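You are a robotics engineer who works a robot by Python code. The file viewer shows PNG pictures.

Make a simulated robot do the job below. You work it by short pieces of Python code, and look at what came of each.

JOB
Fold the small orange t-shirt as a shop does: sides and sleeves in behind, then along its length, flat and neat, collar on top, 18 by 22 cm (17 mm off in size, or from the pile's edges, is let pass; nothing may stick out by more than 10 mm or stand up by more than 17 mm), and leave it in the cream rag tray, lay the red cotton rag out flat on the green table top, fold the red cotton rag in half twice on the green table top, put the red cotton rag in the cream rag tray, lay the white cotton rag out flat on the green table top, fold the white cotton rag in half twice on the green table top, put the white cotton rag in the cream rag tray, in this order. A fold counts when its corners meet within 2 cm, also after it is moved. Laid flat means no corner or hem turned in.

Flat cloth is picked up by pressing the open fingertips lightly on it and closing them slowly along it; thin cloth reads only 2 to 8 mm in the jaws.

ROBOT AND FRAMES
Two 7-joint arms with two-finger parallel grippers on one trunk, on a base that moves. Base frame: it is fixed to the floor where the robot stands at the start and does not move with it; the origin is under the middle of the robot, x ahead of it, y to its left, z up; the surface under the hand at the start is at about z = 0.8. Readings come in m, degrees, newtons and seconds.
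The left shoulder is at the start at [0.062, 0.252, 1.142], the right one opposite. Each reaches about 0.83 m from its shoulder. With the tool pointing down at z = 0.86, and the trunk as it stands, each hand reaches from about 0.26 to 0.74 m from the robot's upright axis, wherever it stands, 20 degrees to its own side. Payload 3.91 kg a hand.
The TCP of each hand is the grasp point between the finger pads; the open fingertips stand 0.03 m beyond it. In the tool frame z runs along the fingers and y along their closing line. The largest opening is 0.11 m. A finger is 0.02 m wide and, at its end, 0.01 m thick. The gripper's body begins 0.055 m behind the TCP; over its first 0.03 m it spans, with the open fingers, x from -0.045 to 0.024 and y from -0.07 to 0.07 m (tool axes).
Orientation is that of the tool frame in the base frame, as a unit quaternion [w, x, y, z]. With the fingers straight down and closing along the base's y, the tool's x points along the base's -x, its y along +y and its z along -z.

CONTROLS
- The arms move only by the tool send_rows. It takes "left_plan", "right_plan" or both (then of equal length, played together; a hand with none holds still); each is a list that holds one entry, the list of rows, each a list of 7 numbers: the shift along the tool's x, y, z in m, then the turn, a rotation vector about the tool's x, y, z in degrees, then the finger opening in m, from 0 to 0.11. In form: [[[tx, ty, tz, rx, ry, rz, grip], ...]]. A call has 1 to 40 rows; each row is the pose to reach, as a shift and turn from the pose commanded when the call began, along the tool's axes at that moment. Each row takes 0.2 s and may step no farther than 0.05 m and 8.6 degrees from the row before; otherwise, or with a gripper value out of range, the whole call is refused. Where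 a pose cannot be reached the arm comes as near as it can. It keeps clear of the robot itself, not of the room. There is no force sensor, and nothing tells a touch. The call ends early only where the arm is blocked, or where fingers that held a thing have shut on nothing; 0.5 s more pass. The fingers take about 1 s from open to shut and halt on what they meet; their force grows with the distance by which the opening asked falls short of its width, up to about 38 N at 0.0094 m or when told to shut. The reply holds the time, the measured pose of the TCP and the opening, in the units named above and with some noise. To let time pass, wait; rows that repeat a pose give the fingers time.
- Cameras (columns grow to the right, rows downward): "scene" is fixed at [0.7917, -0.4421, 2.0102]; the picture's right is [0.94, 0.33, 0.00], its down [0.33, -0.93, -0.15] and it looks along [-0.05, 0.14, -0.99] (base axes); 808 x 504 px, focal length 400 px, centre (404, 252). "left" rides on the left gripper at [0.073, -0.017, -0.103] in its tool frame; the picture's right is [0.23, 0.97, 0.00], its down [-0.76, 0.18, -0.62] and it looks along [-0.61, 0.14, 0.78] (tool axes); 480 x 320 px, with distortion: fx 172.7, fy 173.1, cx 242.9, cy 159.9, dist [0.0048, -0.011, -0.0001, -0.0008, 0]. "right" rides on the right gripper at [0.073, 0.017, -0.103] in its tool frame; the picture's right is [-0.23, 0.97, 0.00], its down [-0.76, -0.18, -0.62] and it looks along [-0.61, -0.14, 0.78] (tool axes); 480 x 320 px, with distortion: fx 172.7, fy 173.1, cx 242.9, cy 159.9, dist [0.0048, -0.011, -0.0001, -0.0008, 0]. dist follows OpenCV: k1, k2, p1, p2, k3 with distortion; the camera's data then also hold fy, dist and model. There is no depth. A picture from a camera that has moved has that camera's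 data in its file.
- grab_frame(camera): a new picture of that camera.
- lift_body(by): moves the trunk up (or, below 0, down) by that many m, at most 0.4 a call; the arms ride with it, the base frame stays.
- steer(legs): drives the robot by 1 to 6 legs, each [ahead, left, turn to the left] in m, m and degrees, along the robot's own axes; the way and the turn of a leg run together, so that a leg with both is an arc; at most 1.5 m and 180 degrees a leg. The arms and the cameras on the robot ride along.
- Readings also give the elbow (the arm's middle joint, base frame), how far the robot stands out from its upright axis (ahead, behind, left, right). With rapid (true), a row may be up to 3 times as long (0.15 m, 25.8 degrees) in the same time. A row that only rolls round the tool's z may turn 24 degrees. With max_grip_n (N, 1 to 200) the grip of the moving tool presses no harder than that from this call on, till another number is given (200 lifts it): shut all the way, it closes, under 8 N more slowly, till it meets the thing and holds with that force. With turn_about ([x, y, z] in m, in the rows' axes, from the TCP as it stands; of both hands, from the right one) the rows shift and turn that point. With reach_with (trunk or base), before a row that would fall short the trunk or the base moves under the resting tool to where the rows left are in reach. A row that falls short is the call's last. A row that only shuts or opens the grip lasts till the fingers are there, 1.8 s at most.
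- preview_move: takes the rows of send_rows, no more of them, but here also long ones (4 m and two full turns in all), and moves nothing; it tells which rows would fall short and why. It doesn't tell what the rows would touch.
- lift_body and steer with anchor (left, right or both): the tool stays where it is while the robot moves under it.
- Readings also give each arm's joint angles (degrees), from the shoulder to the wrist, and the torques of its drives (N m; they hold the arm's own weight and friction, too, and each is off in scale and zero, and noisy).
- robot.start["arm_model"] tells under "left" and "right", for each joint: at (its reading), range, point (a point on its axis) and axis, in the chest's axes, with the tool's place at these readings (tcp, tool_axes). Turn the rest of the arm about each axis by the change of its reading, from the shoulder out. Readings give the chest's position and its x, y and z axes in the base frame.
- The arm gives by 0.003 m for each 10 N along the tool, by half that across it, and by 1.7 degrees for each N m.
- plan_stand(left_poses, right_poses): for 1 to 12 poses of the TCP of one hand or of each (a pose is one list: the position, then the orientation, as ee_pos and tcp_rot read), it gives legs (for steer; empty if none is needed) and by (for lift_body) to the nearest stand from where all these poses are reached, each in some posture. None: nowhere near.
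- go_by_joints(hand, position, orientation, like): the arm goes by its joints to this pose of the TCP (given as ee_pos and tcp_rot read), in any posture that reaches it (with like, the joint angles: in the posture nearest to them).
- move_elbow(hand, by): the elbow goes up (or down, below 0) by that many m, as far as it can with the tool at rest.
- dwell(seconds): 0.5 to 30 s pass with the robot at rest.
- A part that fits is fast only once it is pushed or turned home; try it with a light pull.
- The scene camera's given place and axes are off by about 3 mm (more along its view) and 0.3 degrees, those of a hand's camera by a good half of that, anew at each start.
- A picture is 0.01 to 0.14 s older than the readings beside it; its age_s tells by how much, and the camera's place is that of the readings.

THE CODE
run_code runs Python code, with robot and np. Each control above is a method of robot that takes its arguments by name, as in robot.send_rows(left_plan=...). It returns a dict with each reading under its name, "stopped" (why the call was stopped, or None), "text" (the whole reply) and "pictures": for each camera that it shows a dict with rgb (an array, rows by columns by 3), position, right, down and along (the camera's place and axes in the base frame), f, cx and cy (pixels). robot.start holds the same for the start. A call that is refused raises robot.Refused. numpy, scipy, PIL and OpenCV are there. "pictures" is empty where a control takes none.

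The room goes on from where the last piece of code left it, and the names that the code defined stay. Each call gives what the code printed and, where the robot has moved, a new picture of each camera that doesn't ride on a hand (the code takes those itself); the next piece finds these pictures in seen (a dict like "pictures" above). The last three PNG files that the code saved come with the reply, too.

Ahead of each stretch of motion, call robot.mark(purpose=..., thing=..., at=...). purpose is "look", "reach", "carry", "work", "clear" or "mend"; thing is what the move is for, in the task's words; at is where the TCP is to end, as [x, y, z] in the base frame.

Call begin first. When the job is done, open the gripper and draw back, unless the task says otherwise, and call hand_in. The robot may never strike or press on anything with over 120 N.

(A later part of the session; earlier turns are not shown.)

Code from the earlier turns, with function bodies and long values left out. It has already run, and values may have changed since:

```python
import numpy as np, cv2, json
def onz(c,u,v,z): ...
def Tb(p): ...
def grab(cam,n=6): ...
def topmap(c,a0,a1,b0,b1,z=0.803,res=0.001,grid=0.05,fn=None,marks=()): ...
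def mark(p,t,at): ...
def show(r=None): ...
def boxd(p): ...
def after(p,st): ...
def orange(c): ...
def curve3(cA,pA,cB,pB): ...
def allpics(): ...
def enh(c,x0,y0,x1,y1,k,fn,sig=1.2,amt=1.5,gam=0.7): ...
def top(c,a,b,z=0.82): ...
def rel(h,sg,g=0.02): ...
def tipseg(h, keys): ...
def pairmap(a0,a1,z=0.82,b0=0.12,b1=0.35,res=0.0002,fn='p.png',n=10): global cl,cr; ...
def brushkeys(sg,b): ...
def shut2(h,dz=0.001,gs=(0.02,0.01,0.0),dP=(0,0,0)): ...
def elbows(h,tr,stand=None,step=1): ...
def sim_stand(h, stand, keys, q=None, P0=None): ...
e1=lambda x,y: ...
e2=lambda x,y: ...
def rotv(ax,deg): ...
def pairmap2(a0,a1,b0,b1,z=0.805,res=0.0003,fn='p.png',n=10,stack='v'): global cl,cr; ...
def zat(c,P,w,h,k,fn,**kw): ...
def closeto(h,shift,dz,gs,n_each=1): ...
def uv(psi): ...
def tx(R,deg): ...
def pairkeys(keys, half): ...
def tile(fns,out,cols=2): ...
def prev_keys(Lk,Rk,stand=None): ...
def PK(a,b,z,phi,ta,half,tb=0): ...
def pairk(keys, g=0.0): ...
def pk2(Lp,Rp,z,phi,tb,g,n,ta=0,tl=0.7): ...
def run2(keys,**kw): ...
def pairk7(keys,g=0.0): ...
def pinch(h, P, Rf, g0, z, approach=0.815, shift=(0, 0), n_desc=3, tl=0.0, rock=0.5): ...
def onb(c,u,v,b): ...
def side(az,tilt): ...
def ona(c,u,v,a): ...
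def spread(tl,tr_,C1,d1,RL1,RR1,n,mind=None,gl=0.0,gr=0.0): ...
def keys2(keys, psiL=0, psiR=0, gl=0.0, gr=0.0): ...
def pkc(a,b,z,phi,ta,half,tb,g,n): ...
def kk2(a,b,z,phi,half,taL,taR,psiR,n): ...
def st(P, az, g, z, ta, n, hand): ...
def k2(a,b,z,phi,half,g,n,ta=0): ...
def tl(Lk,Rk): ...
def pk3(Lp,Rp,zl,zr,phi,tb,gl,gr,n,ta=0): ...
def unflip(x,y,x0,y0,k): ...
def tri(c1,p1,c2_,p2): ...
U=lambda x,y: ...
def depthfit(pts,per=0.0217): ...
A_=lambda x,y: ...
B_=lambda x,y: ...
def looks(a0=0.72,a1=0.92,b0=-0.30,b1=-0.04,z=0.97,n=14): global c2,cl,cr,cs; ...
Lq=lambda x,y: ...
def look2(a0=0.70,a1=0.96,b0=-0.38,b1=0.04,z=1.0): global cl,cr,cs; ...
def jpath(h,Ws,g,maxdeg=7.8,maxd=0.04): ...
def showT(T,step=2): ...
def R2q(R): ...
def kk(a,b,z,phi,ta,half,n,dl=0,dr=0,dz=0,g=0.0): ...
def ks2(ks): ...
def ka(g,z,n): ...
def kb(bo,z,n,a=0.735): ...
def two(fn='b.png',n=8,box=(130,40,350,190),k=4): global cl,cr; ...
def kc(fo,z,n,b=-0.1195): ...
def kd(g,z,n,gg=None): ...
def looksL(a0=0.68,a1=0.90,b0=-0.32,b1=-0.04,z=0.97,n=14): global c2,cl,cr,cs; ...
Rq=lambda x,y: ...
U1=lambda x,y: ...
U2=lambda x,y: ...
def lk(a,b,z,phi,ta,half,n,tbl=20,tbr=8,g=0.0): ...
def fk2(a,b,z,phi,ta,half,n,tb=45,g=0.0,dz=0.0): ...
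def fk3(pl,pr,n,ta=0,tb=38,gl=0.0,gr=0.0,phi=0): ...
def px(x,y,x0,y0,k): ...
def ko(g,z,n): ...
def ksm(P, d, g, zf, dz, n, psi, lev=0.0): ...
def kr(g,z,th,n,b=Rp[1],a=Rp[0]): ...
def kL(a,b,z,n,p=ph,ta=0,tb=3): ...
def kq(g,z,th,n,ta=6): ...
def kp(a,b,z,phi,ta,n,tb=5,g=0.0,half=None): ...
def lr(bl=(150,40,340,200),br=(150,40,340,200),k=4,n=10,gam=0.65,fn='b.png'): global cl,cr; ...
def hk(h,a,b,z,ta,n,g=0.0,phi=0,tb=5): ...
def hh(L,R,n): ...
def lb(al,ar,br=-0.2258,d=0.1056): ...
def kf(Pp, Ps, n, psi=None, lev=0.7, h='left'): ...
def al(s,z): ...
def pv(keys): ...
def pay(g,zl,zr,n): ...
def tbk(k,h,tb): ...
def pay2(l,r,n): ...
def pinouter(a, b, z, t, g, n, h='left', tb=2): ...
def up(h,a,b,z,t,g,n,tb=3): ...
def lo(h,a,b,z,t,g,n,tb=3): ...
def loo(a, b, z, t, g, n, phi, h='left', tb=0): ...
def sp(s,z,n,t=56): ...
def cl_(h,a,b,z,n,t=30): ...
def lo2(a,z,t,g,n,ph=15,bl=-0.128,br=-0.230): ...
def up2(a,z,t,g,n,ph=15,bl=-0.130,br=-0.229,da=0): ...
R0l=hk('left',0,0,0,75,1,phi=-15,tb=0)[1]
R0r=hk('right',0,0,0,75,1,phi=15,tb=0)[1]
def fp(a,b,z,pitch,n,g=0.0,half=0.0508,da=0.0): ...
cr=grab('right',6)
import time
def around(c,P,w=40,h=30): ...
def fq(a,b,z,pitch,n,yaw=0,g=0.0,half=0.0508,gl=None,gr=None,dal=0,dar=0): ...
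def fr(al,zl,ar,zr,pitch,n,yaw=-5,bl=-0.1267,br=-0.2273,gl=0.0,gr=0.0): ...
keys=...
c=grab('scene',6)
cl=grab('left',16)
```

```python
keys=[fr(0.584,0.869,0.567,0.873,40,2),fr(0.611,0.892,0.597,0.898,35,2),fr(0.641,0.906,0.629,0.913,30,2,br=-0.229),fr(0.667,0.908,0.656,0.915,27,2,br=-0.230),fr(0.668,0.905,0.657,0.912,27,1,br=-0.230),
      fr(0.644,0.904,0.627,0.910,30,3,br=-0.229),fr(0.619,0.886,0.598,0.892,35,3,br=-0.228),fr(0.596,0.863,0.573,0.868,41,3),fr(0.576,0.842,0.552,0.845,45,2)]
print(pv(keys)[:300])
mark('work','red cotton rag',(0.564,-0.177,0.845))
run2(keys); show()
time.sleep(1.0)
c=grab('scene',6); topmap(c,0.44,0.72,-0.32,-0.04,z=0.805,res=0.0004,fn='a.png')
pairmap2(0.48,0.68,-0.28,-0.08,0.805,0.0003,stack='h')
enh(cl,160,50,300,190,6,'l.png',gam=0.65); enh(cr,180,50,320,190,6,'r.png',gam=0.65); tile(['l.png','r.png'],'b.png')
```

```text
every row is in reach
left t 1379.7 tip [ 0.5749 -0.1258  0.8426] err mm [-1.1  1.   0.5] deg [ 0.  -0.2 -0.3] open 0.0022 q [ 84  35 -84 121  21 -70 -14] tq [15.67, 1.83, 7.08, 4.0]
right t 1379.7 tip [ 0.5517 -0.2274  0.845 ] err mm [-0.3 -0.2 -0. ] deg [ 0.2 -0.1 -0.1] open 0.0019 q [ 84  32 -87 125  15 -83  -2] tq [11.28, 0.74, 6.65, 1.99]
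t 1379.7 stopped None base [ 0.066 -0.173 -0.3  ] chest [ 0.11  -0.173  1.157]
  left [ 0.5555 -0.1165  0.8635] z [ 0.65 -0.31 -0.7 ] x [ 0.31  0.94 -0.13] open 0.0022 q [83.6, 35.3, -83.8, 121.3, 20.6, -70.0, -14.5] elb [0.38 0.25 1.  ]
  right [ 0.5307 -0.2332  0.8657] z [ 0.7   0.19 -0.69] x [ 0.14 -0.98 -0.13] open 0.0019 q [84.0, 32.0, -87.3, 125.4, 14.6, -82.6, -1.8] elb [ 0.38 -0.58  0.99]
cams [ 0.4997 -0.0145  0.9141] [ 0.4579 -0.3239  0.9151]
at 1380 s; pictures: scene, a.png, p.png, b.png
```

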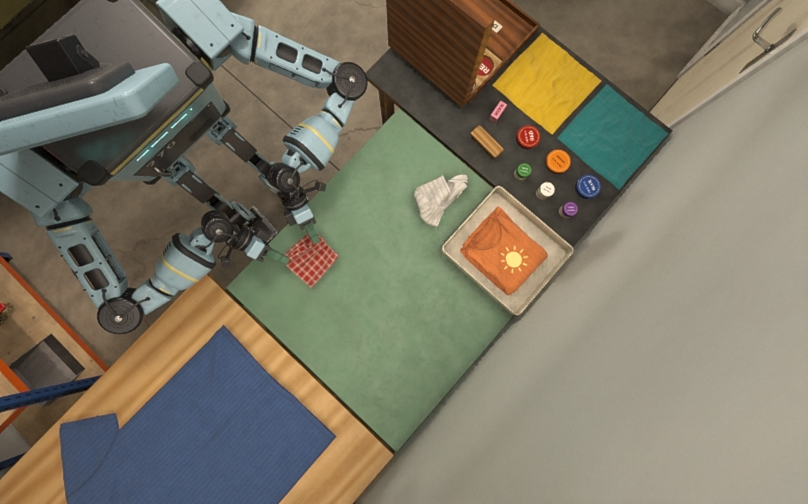

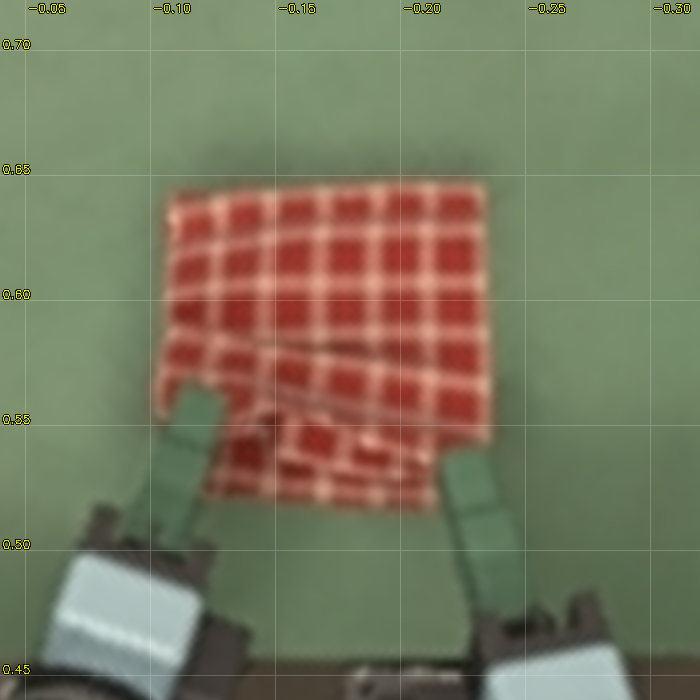

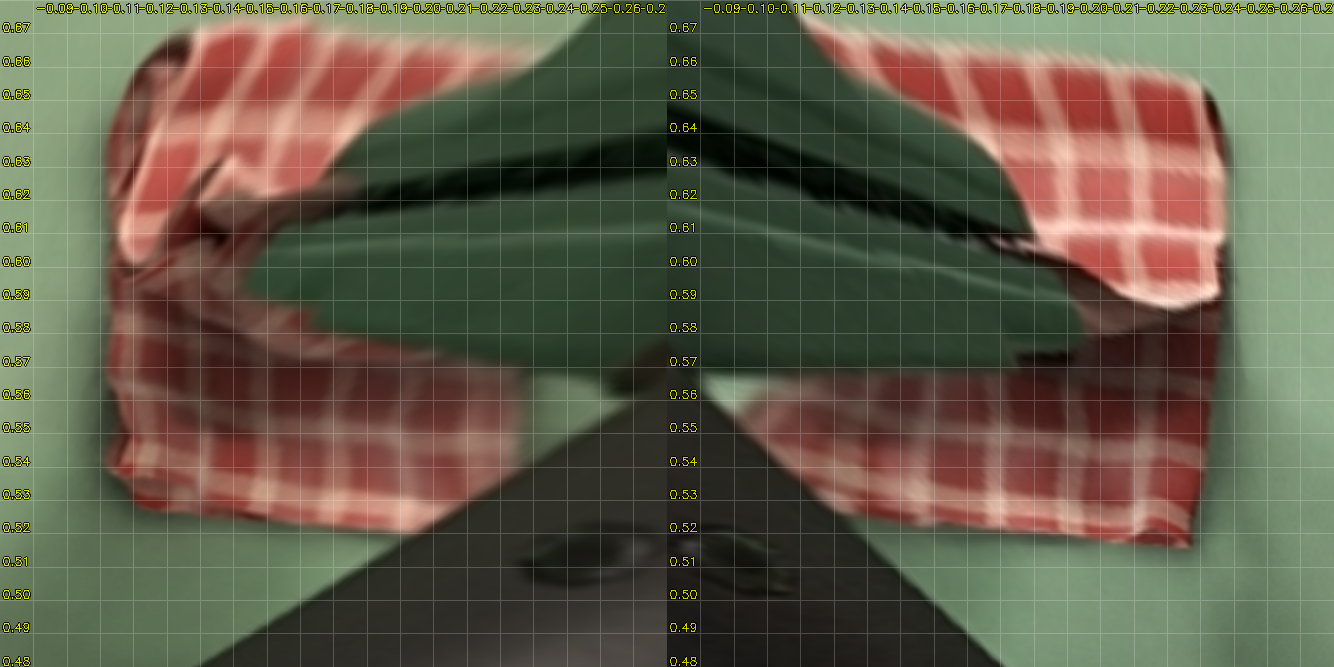

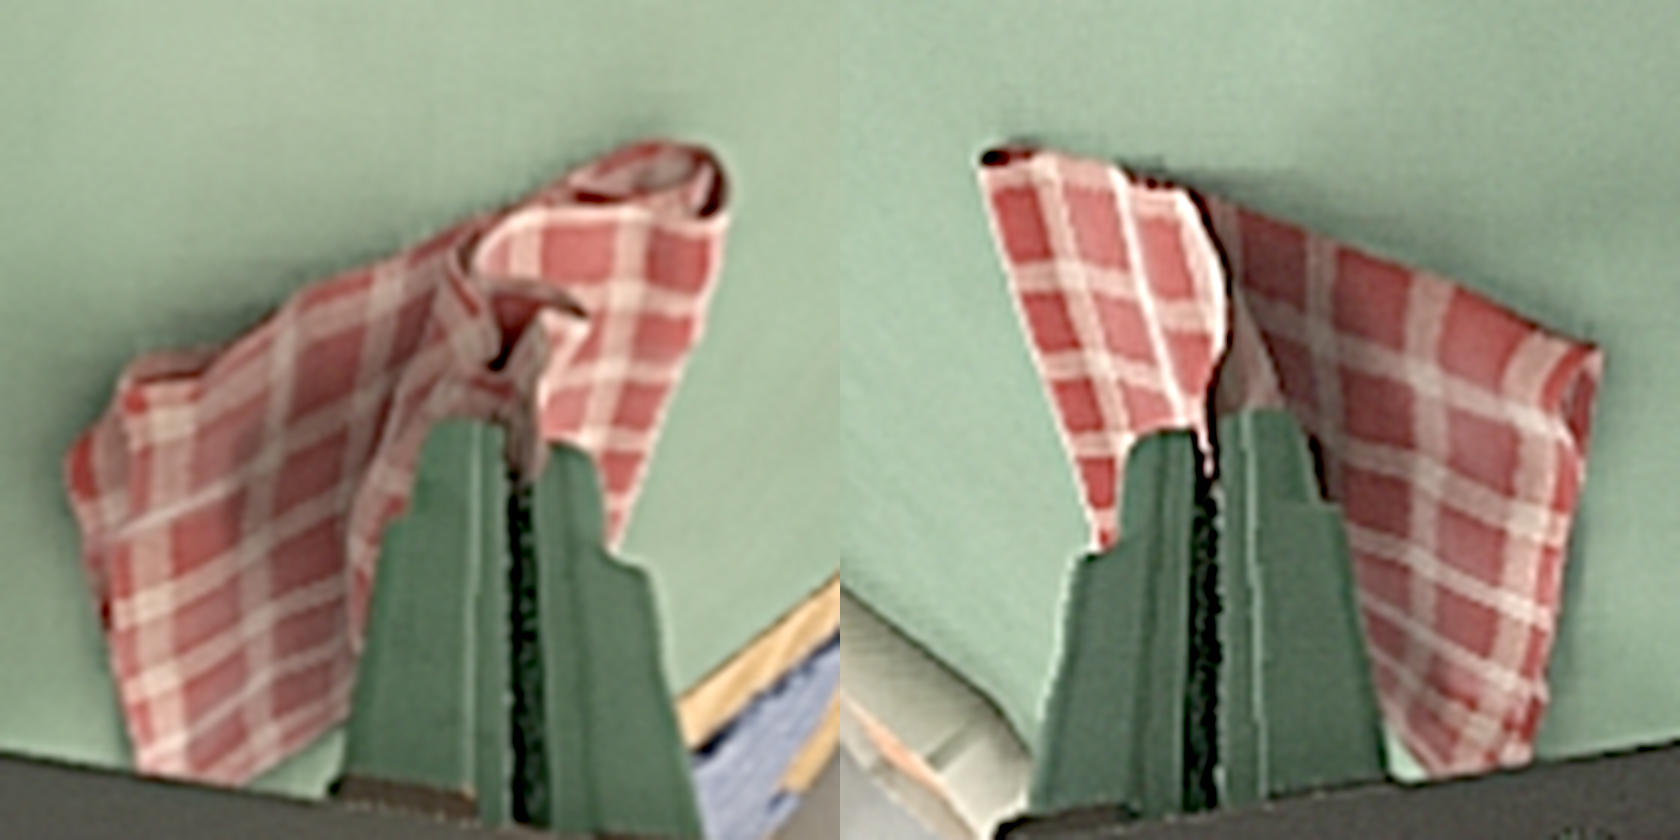

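```python
keys=[fr(0.567,0.838,0.540,0.843,47,2),fr(0.553,0.826,0.534,0.829,50,2),fr(0.545,0.8165,0.533,0.8165,52,2)]
print(pv(keys)[:300])
mark('work','red cotton rag',(0.54,-0.177,0.816))
run2(keys); show()
time.sleep(0.5)
c=grab('scene',6); topmap(c,0.44,0.72,-0.32,-0.04,z=0.805,res=0.0004,fn='a.png')
pairmap2(0.48,0.68,-0.28,-0.08,0.805,0.0003,stack='h')
enh(cl,190,60,330,180,6,'l.png',gam=0.65); enh(cr,150,60,290,180,6,'r.png',gam=0.65); tile(['l.png','r.png'],'b.png')
```

```text
every row is in reach
left t 1381.7 tip [ 0.5441 -0.1266  0.8169] err mm [-1.   0.1  0.3] deg [ 0.  -0.1  0.1] open 0.0022 q [ 77  36 -89 125   2 -71  -8] tq [12.96, 2.28, 6.09, 5.2]
right t 1381.7 tip [ 0.5333 -0.2266  0.8168] err mm [0.2 0.7 0.2] deg [ 0.  -0.1 -0.2] open 0.0019 q [ 79  31 -94 126  -1 -84   2] tq [10.22, 0.19, 6.08, 2.8]
t 1381.7 stopped None base [ 0.066 -0.173 -0.3  ] chest [ 0.11  -0.173  1.156]
  left [ 0.5223 -0.1172  0.8352] z [ 0.73 -0.31 -0.61] x [ 0.32  0.94 -0.1 ] open 0.0022 q [77.0, 36.0, -88.7, 124.9, 2.5, -71.0, -8.5] elb [0.35 0.25 0.97]
  right [ 0.5099 -0.232   0.8348] z [ 0.78  0.18 -0.6 ] x [ 0.15 -0.98 -0.1 ] open 0.0019 q [79.4, 31.4, -94.0, 125.6, -1.3, -83.5, 2.5] elb [ 0.37 -0.57  0.97]
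cams [ 0.4598 -0.0148  0.8777] [ 0.4308 -0.3219  0.8756]
at 1382 s; pictures: scene, a.png, p.png, b.png
```

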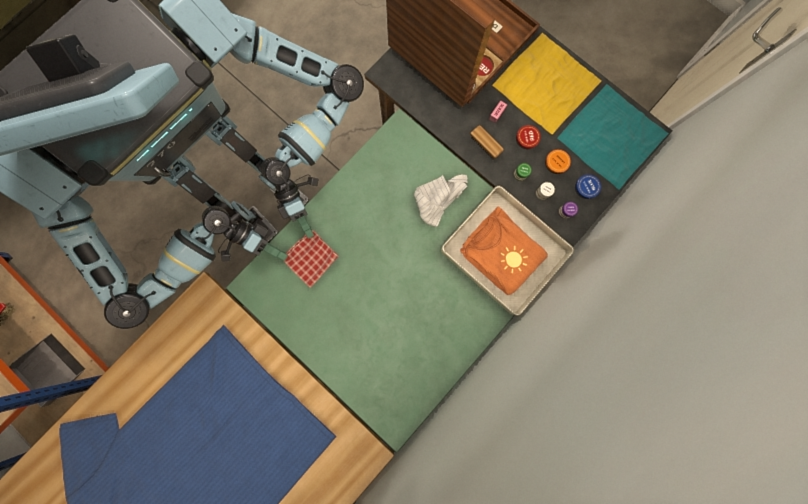

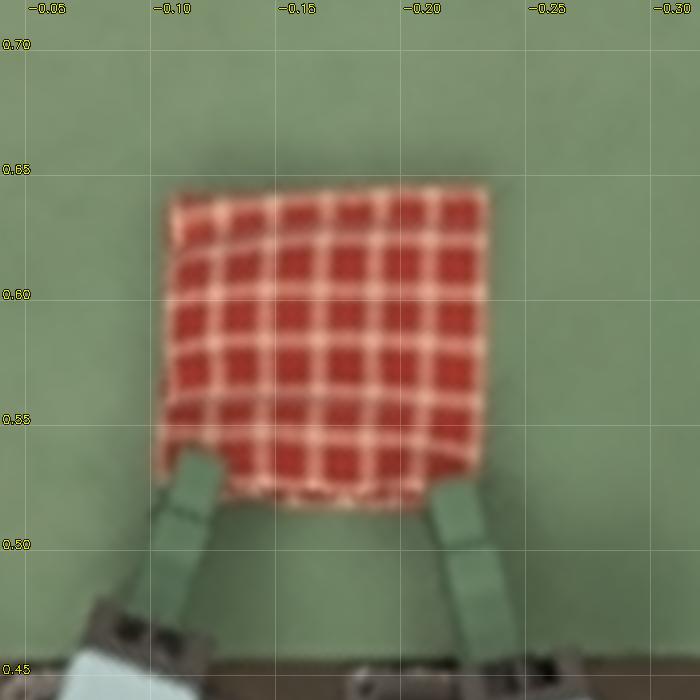

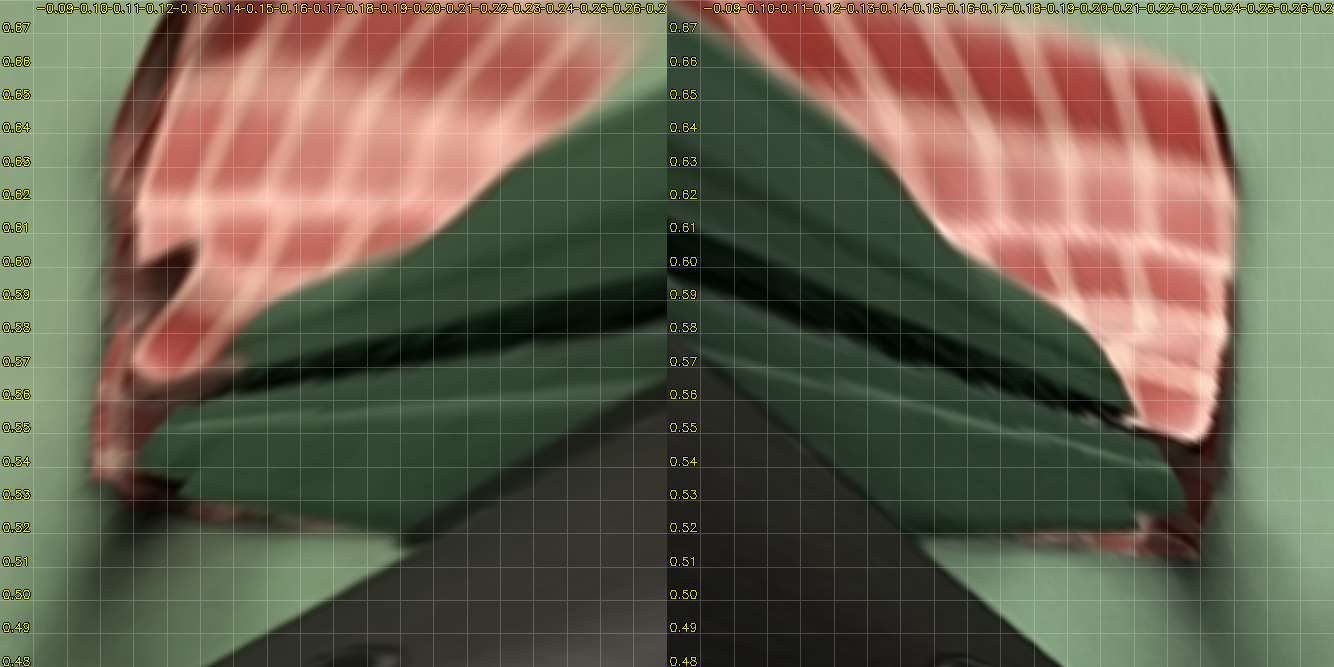

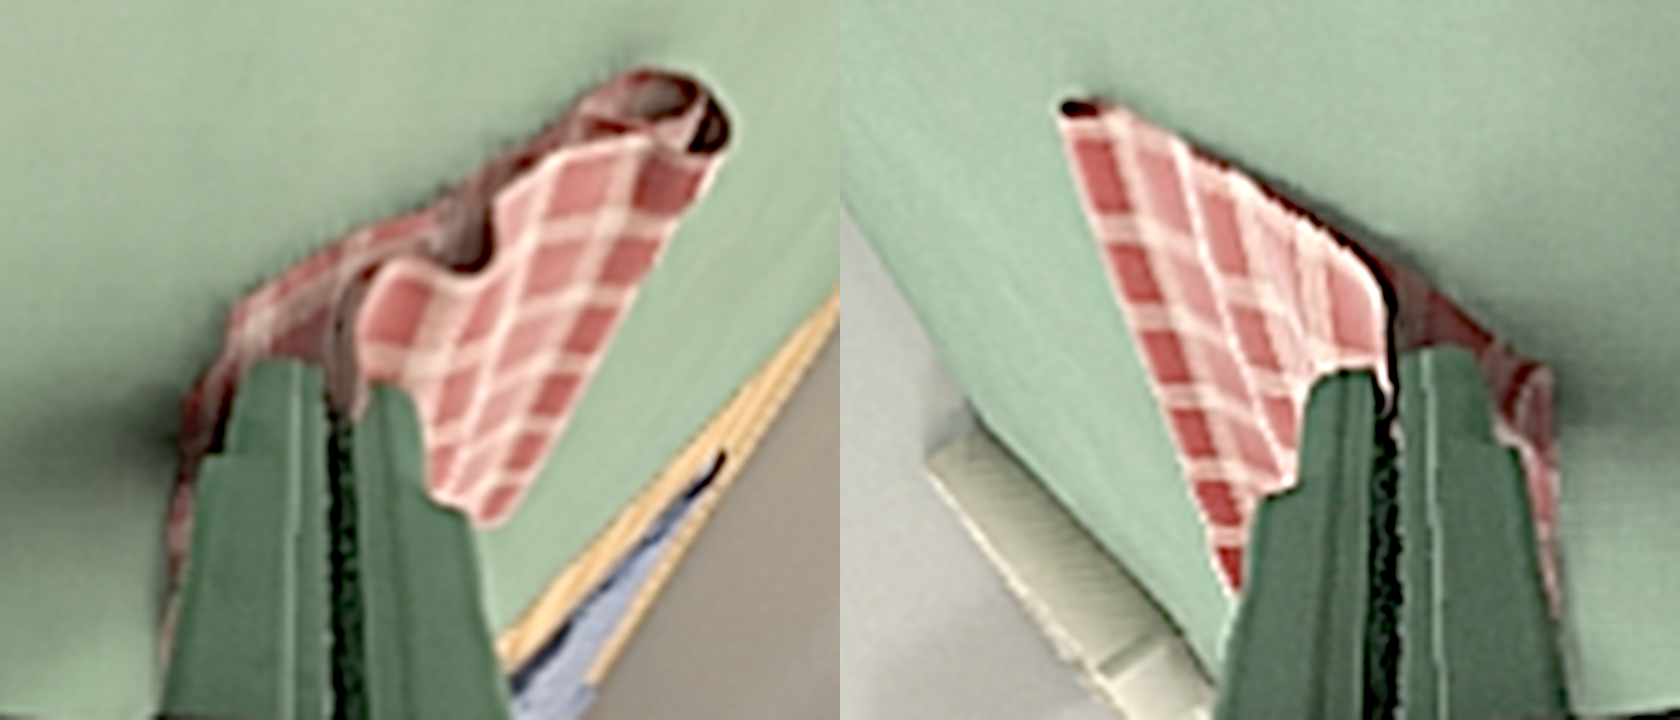

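```python
keys=[fr(0.544,0.8135,0.532,0.8135,52,1),fr(0.534,0.8135,0.523,0.8135,52,2),fr(0.519,0.8135,0.509,0.8135,52,2,yaw=-4)]
print(pv(keys)[:300])
mark('work','red cotton rag',(0.49,-0.177,0.814))
run2(keys); show()
c=grab('scene',6); topmap(c,0.42,0.70,-0.32,-0.04,z=0.805,res=0.0004,fn='a.png')
pairmap2(0.45,0.65,-0.28,-0.08,0.805,0.0003,stack='h')
enh(cl,190,60,330,180,6,'l.png',gam=0.65); enh(cr,150,60,290,180,6,'r.png',gam=0.65); tile(['l.png','r.png'],'b.png')
```

```text
every row is in reach
left t 1383.3 tip [ 0.5188 -0.1263  0.8147] err mm [-0.2  0.4  1.2] deg [ 0.   0.  -0.1] open 0.0022 q [ 74  36 -89 128  -1 -75  -7] tq [11.98, 1.85, 4.69, 5.13]
right t 1383.3 tip [ 0.5092 -0.2271  0.8137] err mm [0.2 0.2 0.2] deg [ 0.1  0.  -0.1] open 0.0019 q [ 78  32 -95 129  -4 -85   3] tq [9.25, 0.38, 5.8, 3.44]
t 1383.3 stopped None base [ 0.066 -0.173 -0.3  ] chest [ 0.11  -0.173  1.156]
  left [ 0.4968 -0.1173  0.8331] z [ 0.73 -0.3  -0.61] x [ 0.31  0.95 -0.1 ] open 0.0022 q [74.4, 35.9, -89.4, 128.5, -0.8, -75.2, -7.3] elb [0.35 0.25 0.96]
  right [ 0.486  -0.233   0.8318] z [ 0.77  0.2  -0.6 ] x [ 0.17 -0.98 -0.1 ] open 0.0019 q [77.5, 32.1, -95.4, 128.9, -4.0, -85.4, 2.6] elb [ 0.36 -0.58  0.96]
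cams [ 0.4327 -0.0159  0.8759] [ 0.4086 -0.3246  0.8729]
at 1383 s; pictures: scene, a.png, p.png, b.png
```

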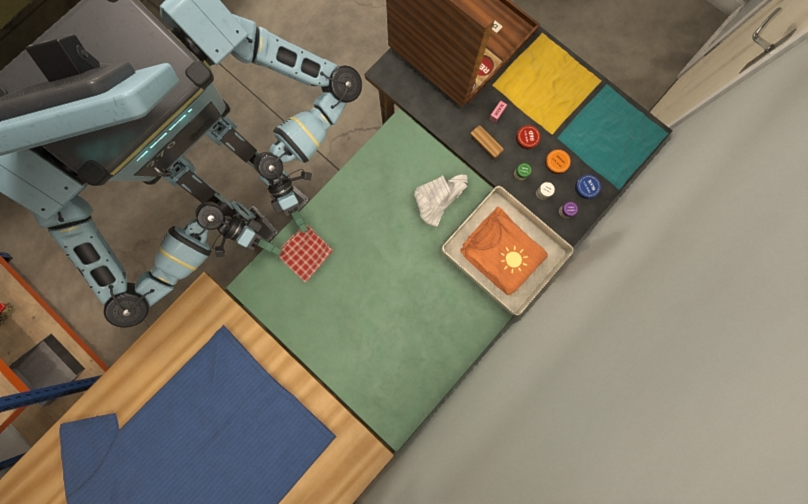

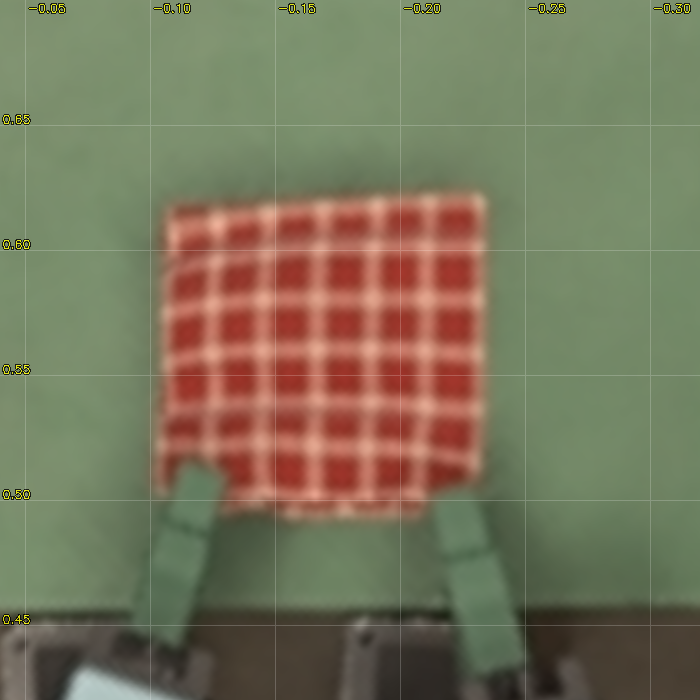

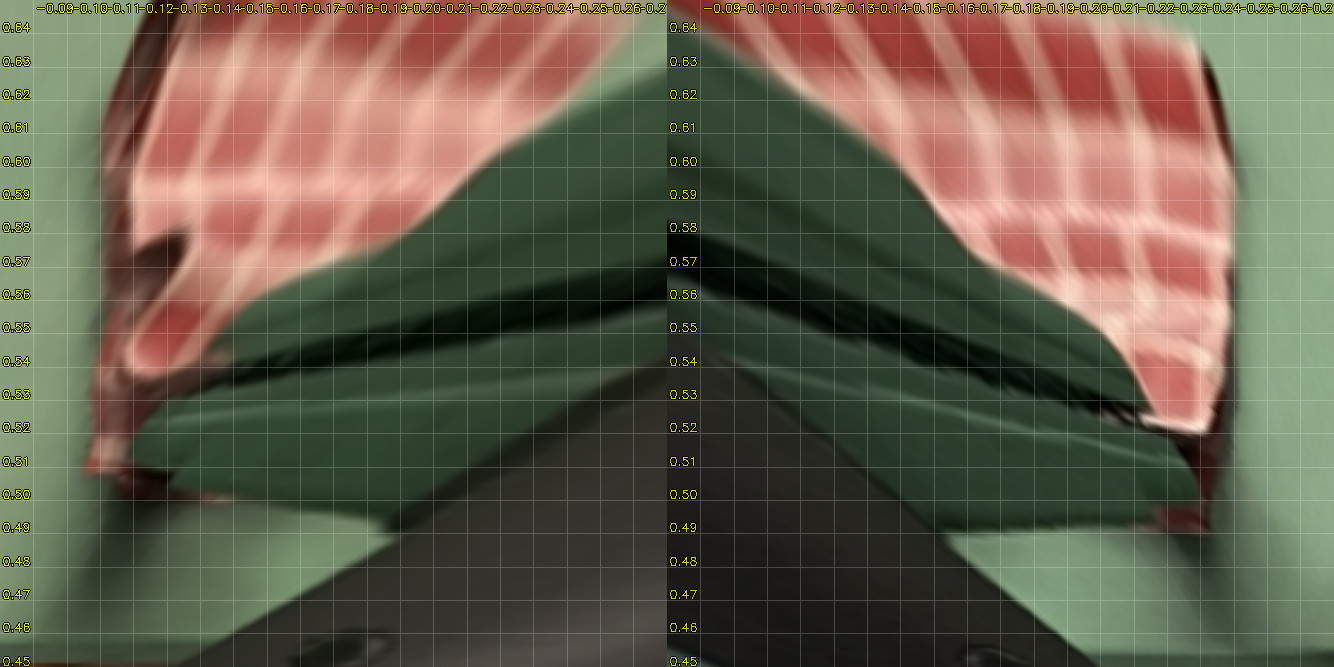

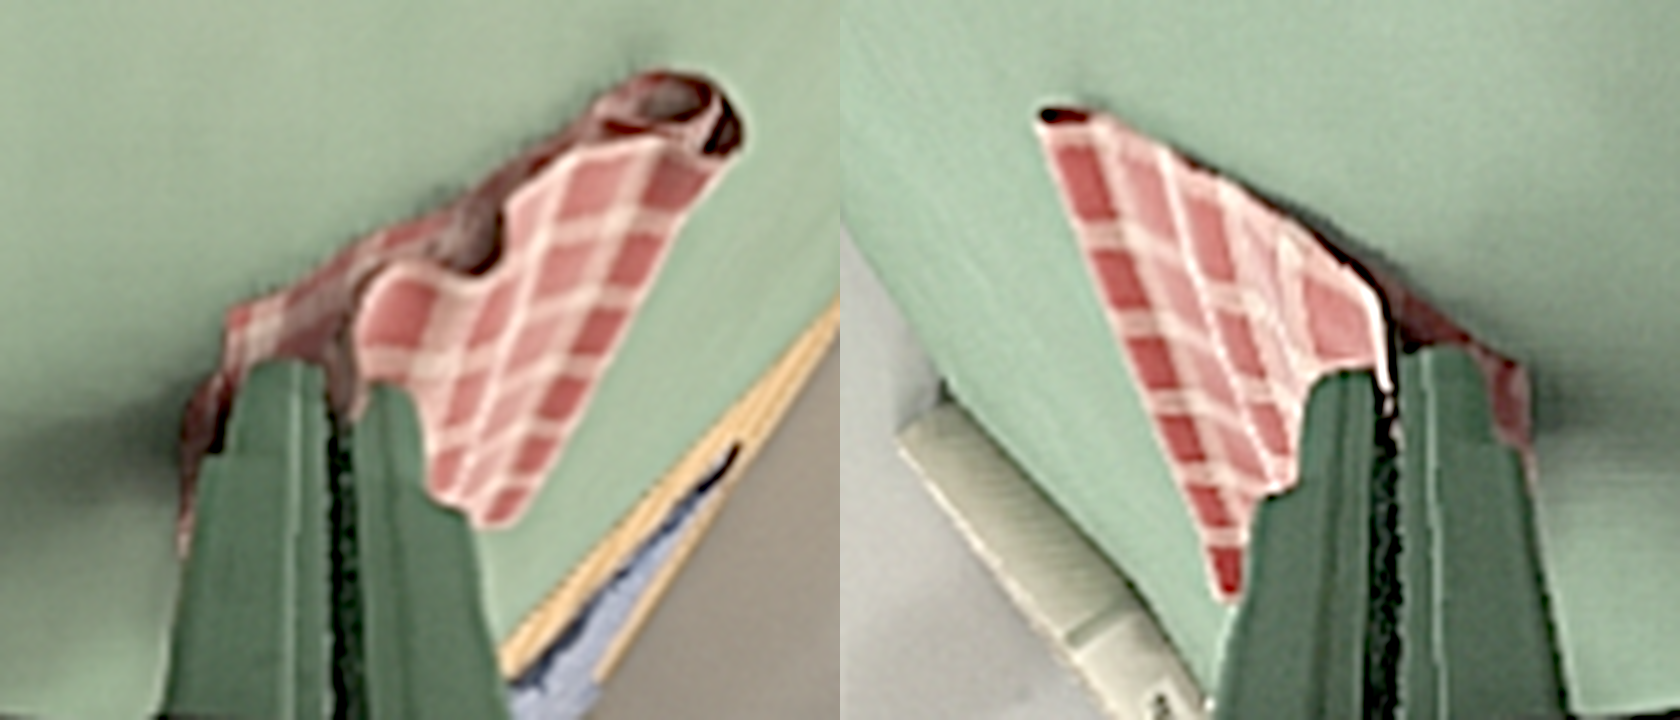

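```python
def opn(k,g,d=(0,0,0),n=2):
    out=[]
    for (P,R,_,_) in k:
        y=R[:,1]*np.sign(R[2,1])
        out.append((P+y*g/2+np.array(d),R,g,n))
    return tuple(out)
k0=fr(0.495,0.8135,0.488,0.8135,52,3,yaw=-2)
k1=fr(0.495,0.8165,0.488,0.8165,52,1,yaw=-2)
keys=[k0,k1,opn(k1,0.012,n=2),opn(k1,0.024,n=2)]
print(pv(keys)[:300]); print(R0l[:,1],R0r[:,1])
run2(keys); show()
c=grab('scene',6); topmap(c,0.42,0.70,-0.32,-0.04,z=0.805,res=0.0004,fn='a.png')
lr((180,60,320,180),(160,60,300,180),6,10)
```

```text
every row is in reach
[ 0.2614 -0.07    0.9627] [-0.25   -0.067  -0.9659]
left t 1385.3 tip [ 0.5021 -0.1272  0.8258] err mm [-0.2  0.6 -0.1] deg [ 0.   0.1 -0. ] open 0.0245 q [ 74  34 -90 132  -2 -82  -6] tq [12.64, 2.05, 5.65, 5.56]
right t 1385.3 tip [ 0.4961 -0.2266  0.8263] err mm [0.8 0.1 0.3] deg [0.1 0.1 0.1] open 0.0242 q [ 79  33 -96 133  -3 -86   2] tq [9.77, -0.02, 5.72, 2.83]
t 1385.3 stopped None base [ 0.066 -0.173 -0.3  ] chest [ 0.11  -0.174  1.156]
  left [ 0.4799 -0.1189  0.8442] z [ 0.74 -0.28 -0.61] x [ 0.27  0.96 -0.1 ] open 0.0245 q [74.2, 34.5, -89.7, 131.9, -1.8, -81.7, -5.8] elb [0.35 0.24 0.95]
  right [ 0.4731 -0.2334  0.8444] z [ 0.76  0.23 -0.6 ] x [ 0.21 -0.97 -0.1 ] open 0.0242 q [78.7, 33.0, -95.9, 132.6, -3.1, -86.4, 1.7] elb [ 0.36 -0.58  0.97]
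cams [ 0.4121 -0.0202  0.8869] [ 0.3994 -0.3278  0.8856]
at 1385 s; pictures: scene, a.png, b.png
```

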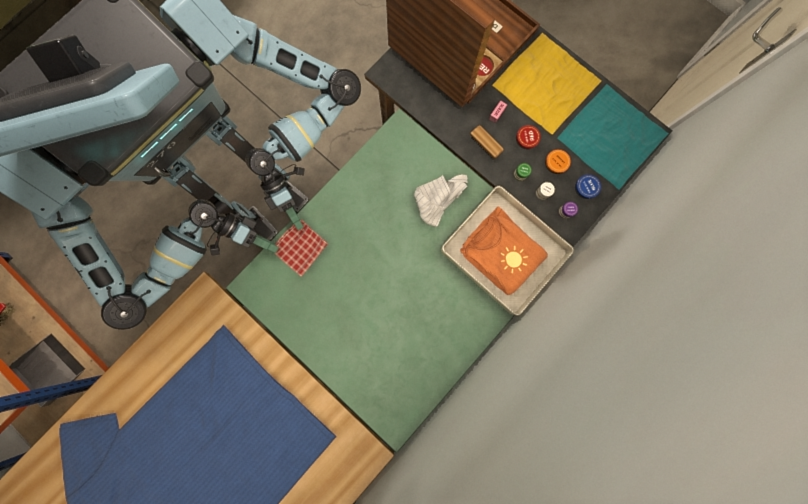

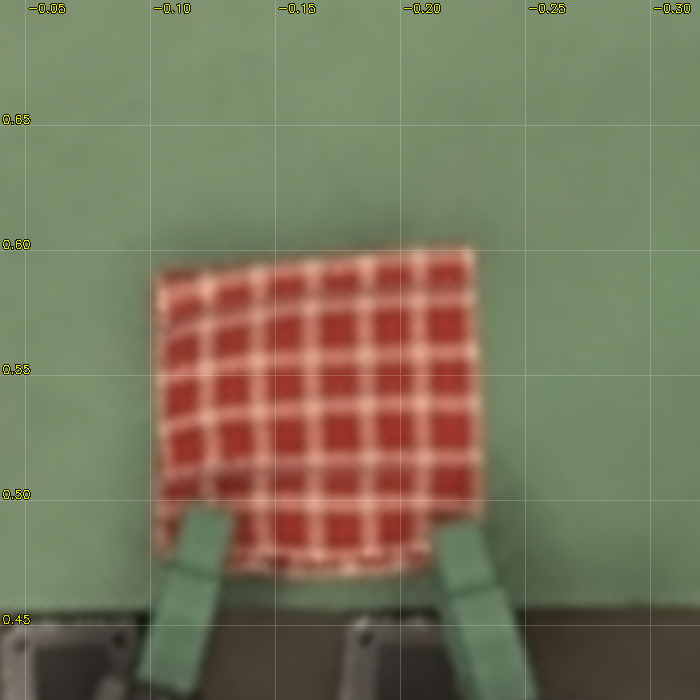

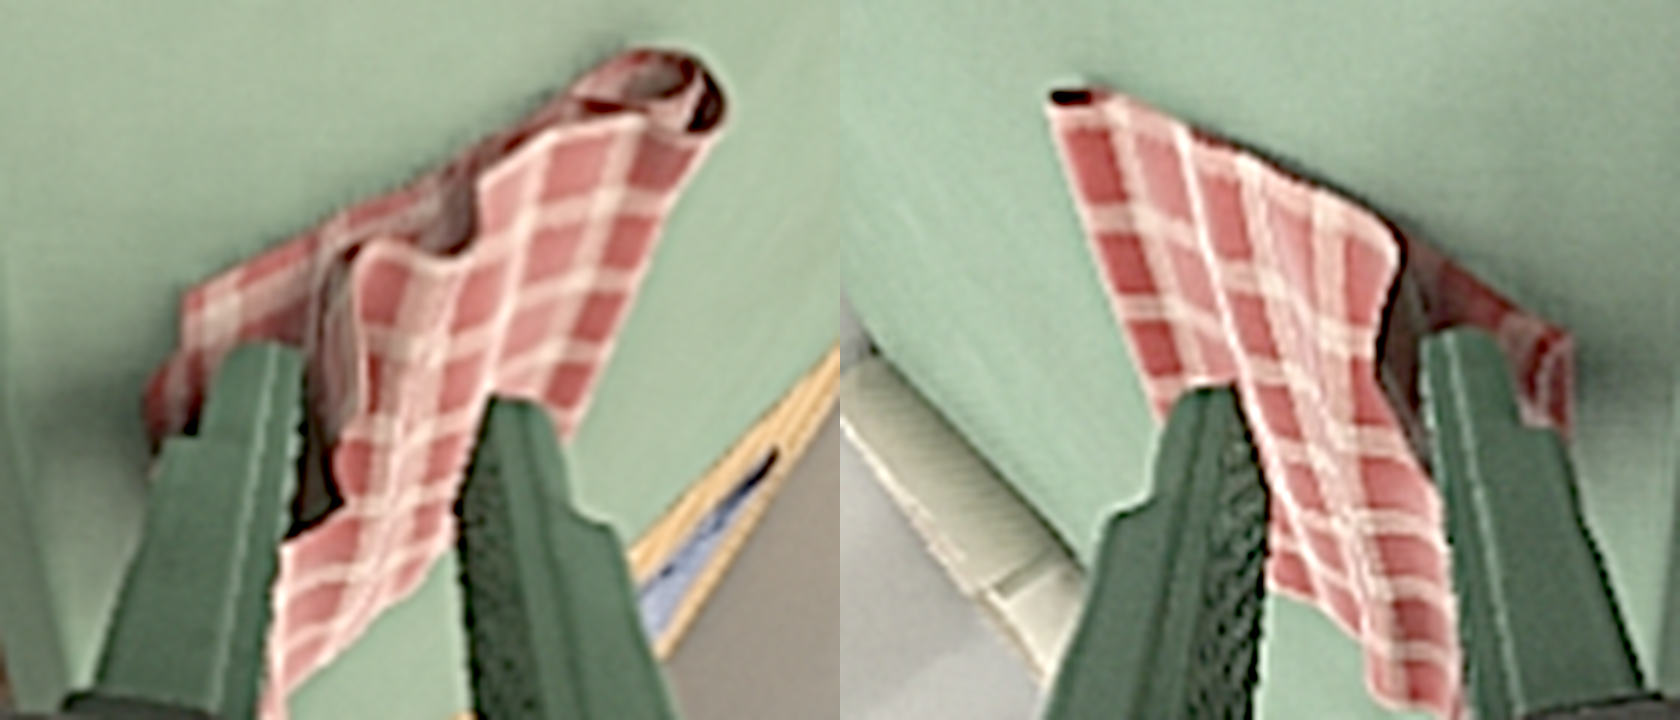

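```python
mark('clear','red cotton rag',(0.45,-0.177,0.835))
keys=[opn(k1,0.024,(-0.012,0,0),2),opn(k1,0.026,(-0.030,0,0),2),opn(k1,0.04,(-0.05,0,0.004),2)]
print(pv(keys)[:300])
run2(keys); show(); time.sleep(1.0)
c=grab('scene',6); topmap(c,0.42,0.70,-0.32,-0.04,z=0.805,res=0.0004,fn='a.png')
lr((180,40,340,180),(140,40,300,180),5,10)
```

```text
every row is in reach
left t 1386.9 tip [ 0.4572 -0.1277  0.8364] err mm [-0.   0.9  0.2] deg [-0.1  0.  -0. ] open 0.0406 q [ 71  34 -92 139  -6 -90  -6] tq [10.46, 1.3, 4.69, 5.42]
right t 1386.9 tip [ 0.4505 -0.2257  0.8367] err mm [0.3 0.6 0.4] deg [0.1 0.1 0.1] open 0.0406 q [ 76  32 -99 139  -7 -95   2] tq [8.37, 0.07, 4.67, 3.35]
t 1386.9 stopped None base [ 0.066 -0.173 -0.3  ] chest [ 0.11  -0.173  1.156]
  left [ 0.435  -0.1194  0.8548] z [ 0.74 -0.28 -0.61] x [ 0.27  0.96 -0.1 ] open 0.0406 q [70.9, 33.6, -91.7, 138.9, -6.4, -89.5, -5.6] elb [0.34 0.24 0.94]
  right [ 0.4275 -0.2325  0.8548] z [ 0.76  0.23 -0.6 ] x [ 0.21 -0.97 -0.1 ] open 0.0406 q [76.2, 31.6, -98.7, 139.3, -7.4, -94.9, 2.4] elb [ 0.35 -0.58  0.95]
cams [ 0.3672 -0.0204  0.8975] [ 0.354  -0.3273  0.8962]
at 1387 s; pictures: scene, a.png, b.png
```

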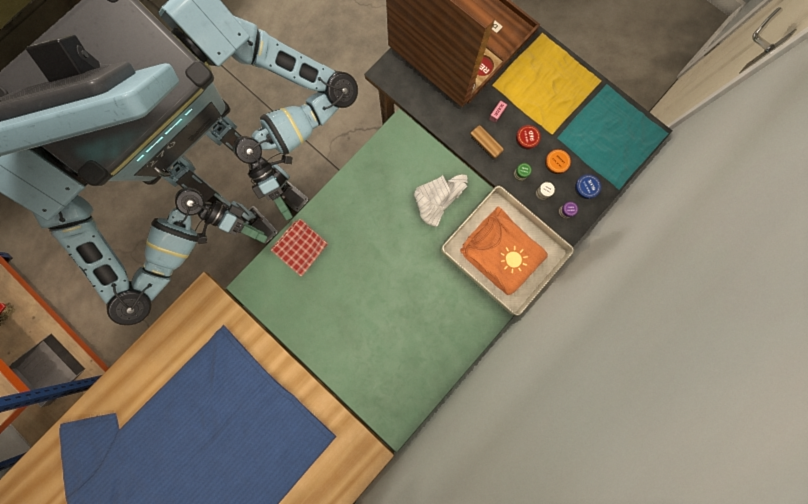

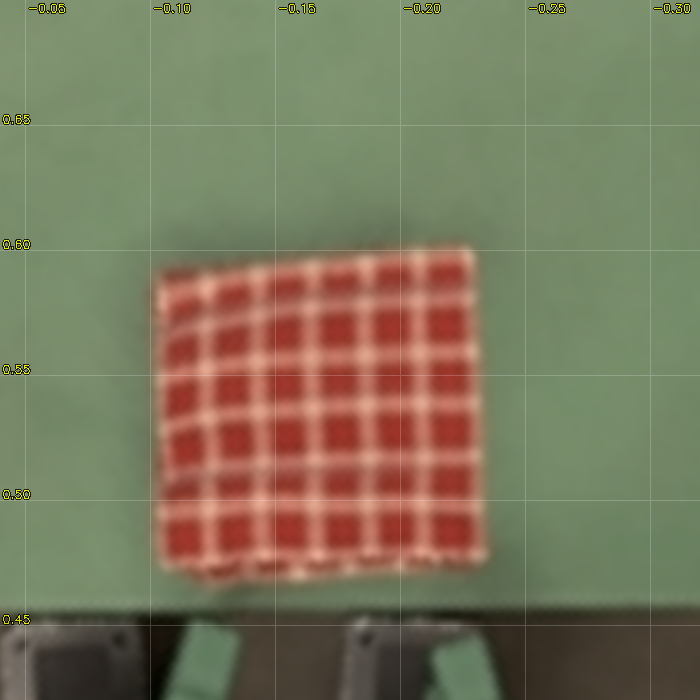

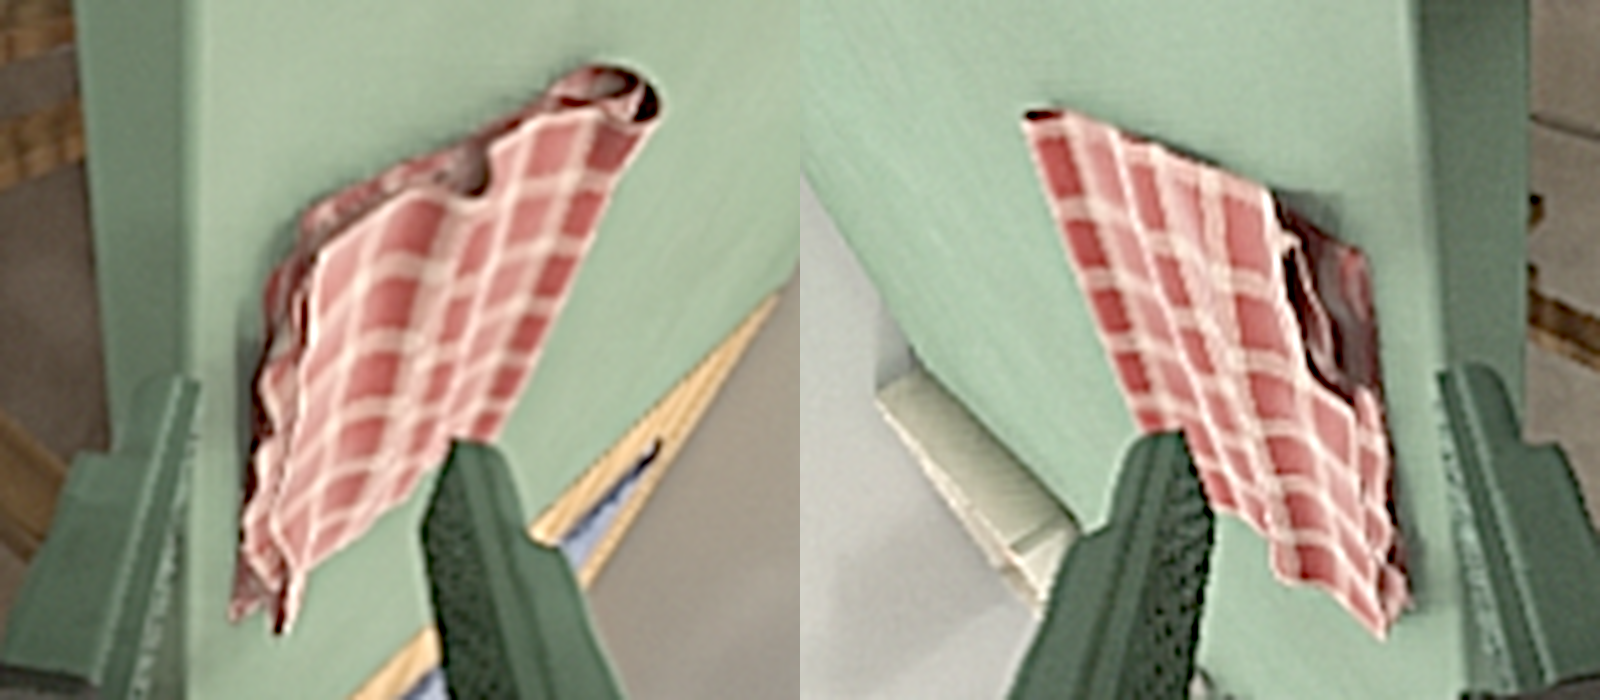

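```python
lr((215,65,275,145),(225,65,295,175),10,20,gam=0.6)
topmap(cl,0.455,0.535,-0.17,-0.09,0.808,0.00012,0.01,'a.png')
```

```text
cams [ 0.3672 -0.0204  0.8975] [ 0.354  -0.3273  0.8962]
at 1387 s; pictures: b.png, a.png
```

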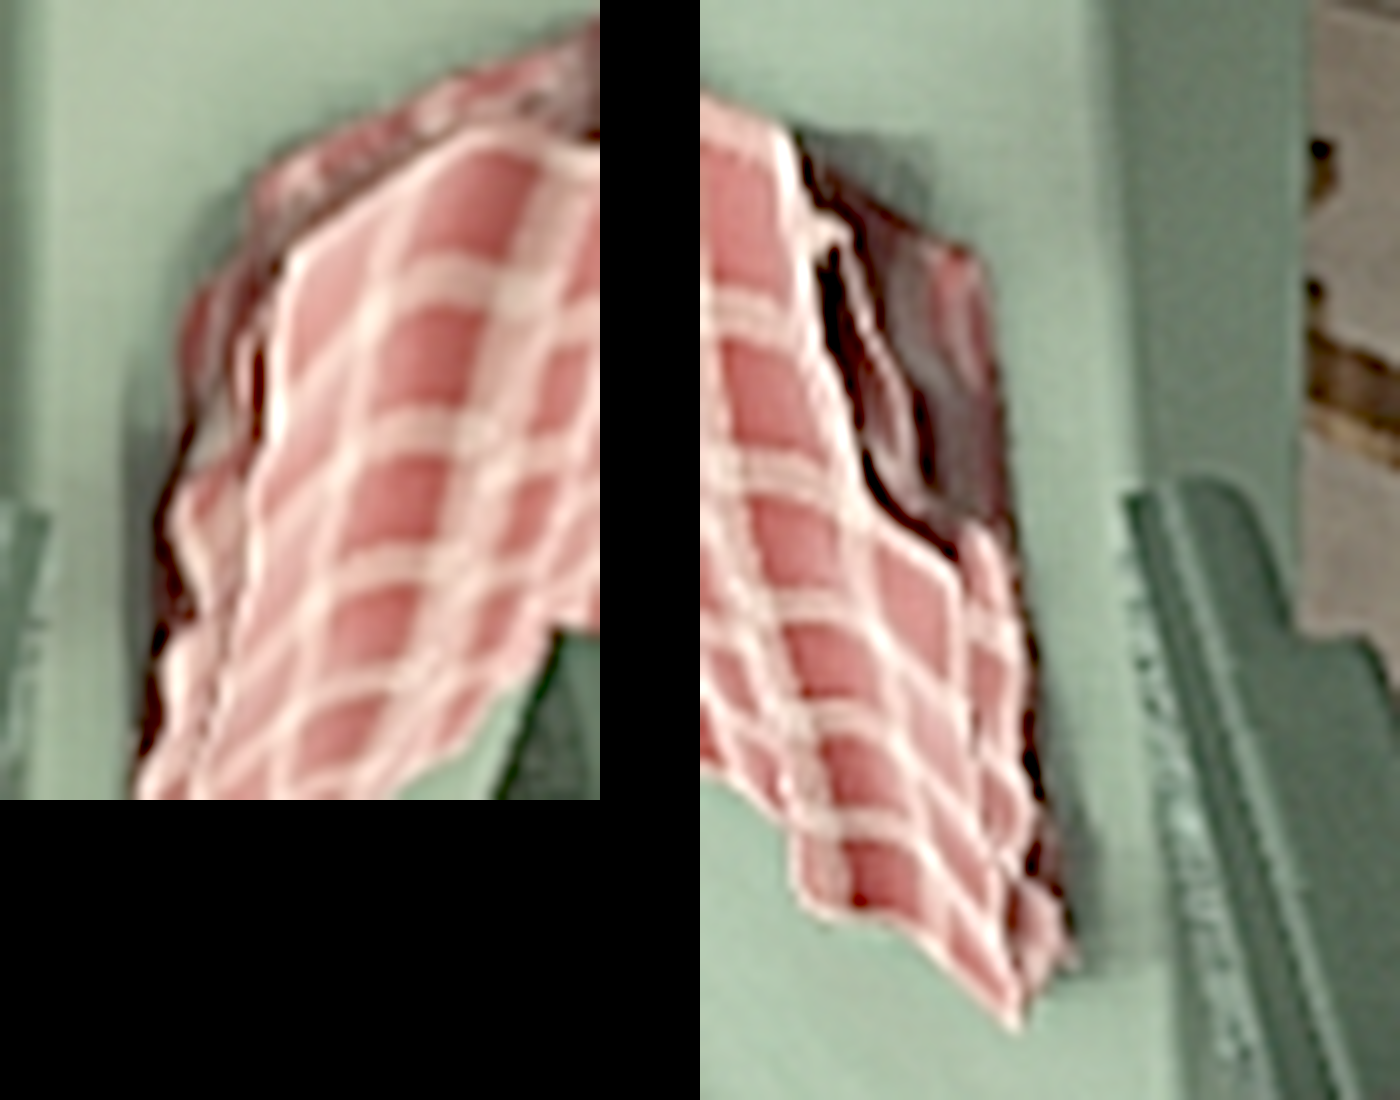

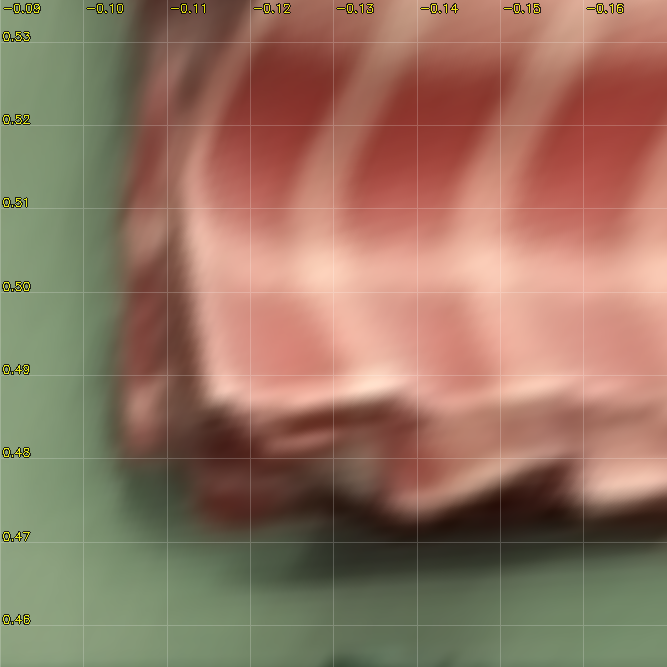

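```python
print('A',tri(cl,(244.3,90.5),cr,(256.5,167.8)))
print('B?',tri(cl,(240.5,97.5),cr,(258.5,162.5)))
print('C',Tb(onz(cl,240.3,84.5,0.808)), 'D bend',Tb(onz(cl,233.5,96,0.804)))
print('crease top',tri(cl,(235.6,166.5),cr,(237.0,88.5)),'crease low',tri(cl,(226.5,163),cr,(253,90.5)))
```

```text
A (array([ 0.4825, -0.1125,  0.8103]), np.float64(0.0031))
B? (array([ 0.4822, -0.122 ,  0.8062]), np.float64(0.0048))
C [ 0.4809 -0.1074  0.808 ] D bend [ 0.4778 -0.1201  0.804 ]
crease top (array([ 0.486 , -0.2424,  0.8125]), np.float64(0.0037)) crease low (array([ 0.4775, -0.2371,  0.8007]), np.float64(0.004))
at 1387 s; pictures: none, as the robot has not moved
```

```python
U=lambda a,z,t,g,n,da=0.002: up2(a,z,t,g,n,bl=-0.123,br=-0.227,da=da)
keys=[U(0.455,0.838,62,0.058,2),U(0.463,0.826,72,0.066,2),U(0.497,0.824,72,0.066,3),U(0.497,0.811,72,0.064,1),U(0.496,0.804,72,0.062,2),U(0.488,0.804,72,0.062,2),U(0.465,0.804,72,0.062,3)]
print(pv(keys)[:300])
mark('reach','red cotton rag',(0.47,-0.175,0.79))
run2(keys); show(); 
c=grab('scene',6); topmap(c,0.40,0.68,-0.32,-0.04,z=0.805,res=0.0004,fn='a.png')
lr((180,40,360,200),(120,40,300,200),5,10)
```

```text
every row is in reach
left t 1390.2 tip [ 0.4557 -0.12    0.7756] err mm [-0.1  0.5  1. ] deg [-0.3 -0.2  0.1] open 0.0636 q [  63   33 -106  123  -44  -85    5] tq [7.76, 2.32, 2.56, 6.11]
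right t 1390.2 tip [ 0.4576 -0.2291  0.7748] err mm [-0.2  0.4  0. ] deg [ 0.  -0.5 -0. ] open 0.0634 q [  70   31 -113  122  -42  -88   10] tq [7.76, 1.12, 4.23, 3.64]
t 1390.2 stopped None base [ 0.066 -0.173 -0.3  ] chest [ 0.11  -0.173  1.156]
  left [ 0.4282 -0.1126  0.7851] z [ 0.92 -0.24 -0.32] x [ 0.26  0.97 -0.  ] open 0.0636 q [62.8, 32.6, -105.5, 123.3, -43.9, -84.8, 5.3] elb [0.3  0.23 0.91]
  right [ 0.43   -0.2365  0.7838] z [ 0.92  0.25 -0.3 ] x [ 0.26 -0.97  0.  ] open 0.0634 q [69.6, 30.7, -113.0, 122.4, -42.3, -88.3, 10.3] elb [ 0.32 -0.57  0.92]
cams [ 0.3464 -0.0162  0.8017] [ 0.3496 -0.333   0.7987]
at 1390 s; pictures: scene, a.png, b.png
```

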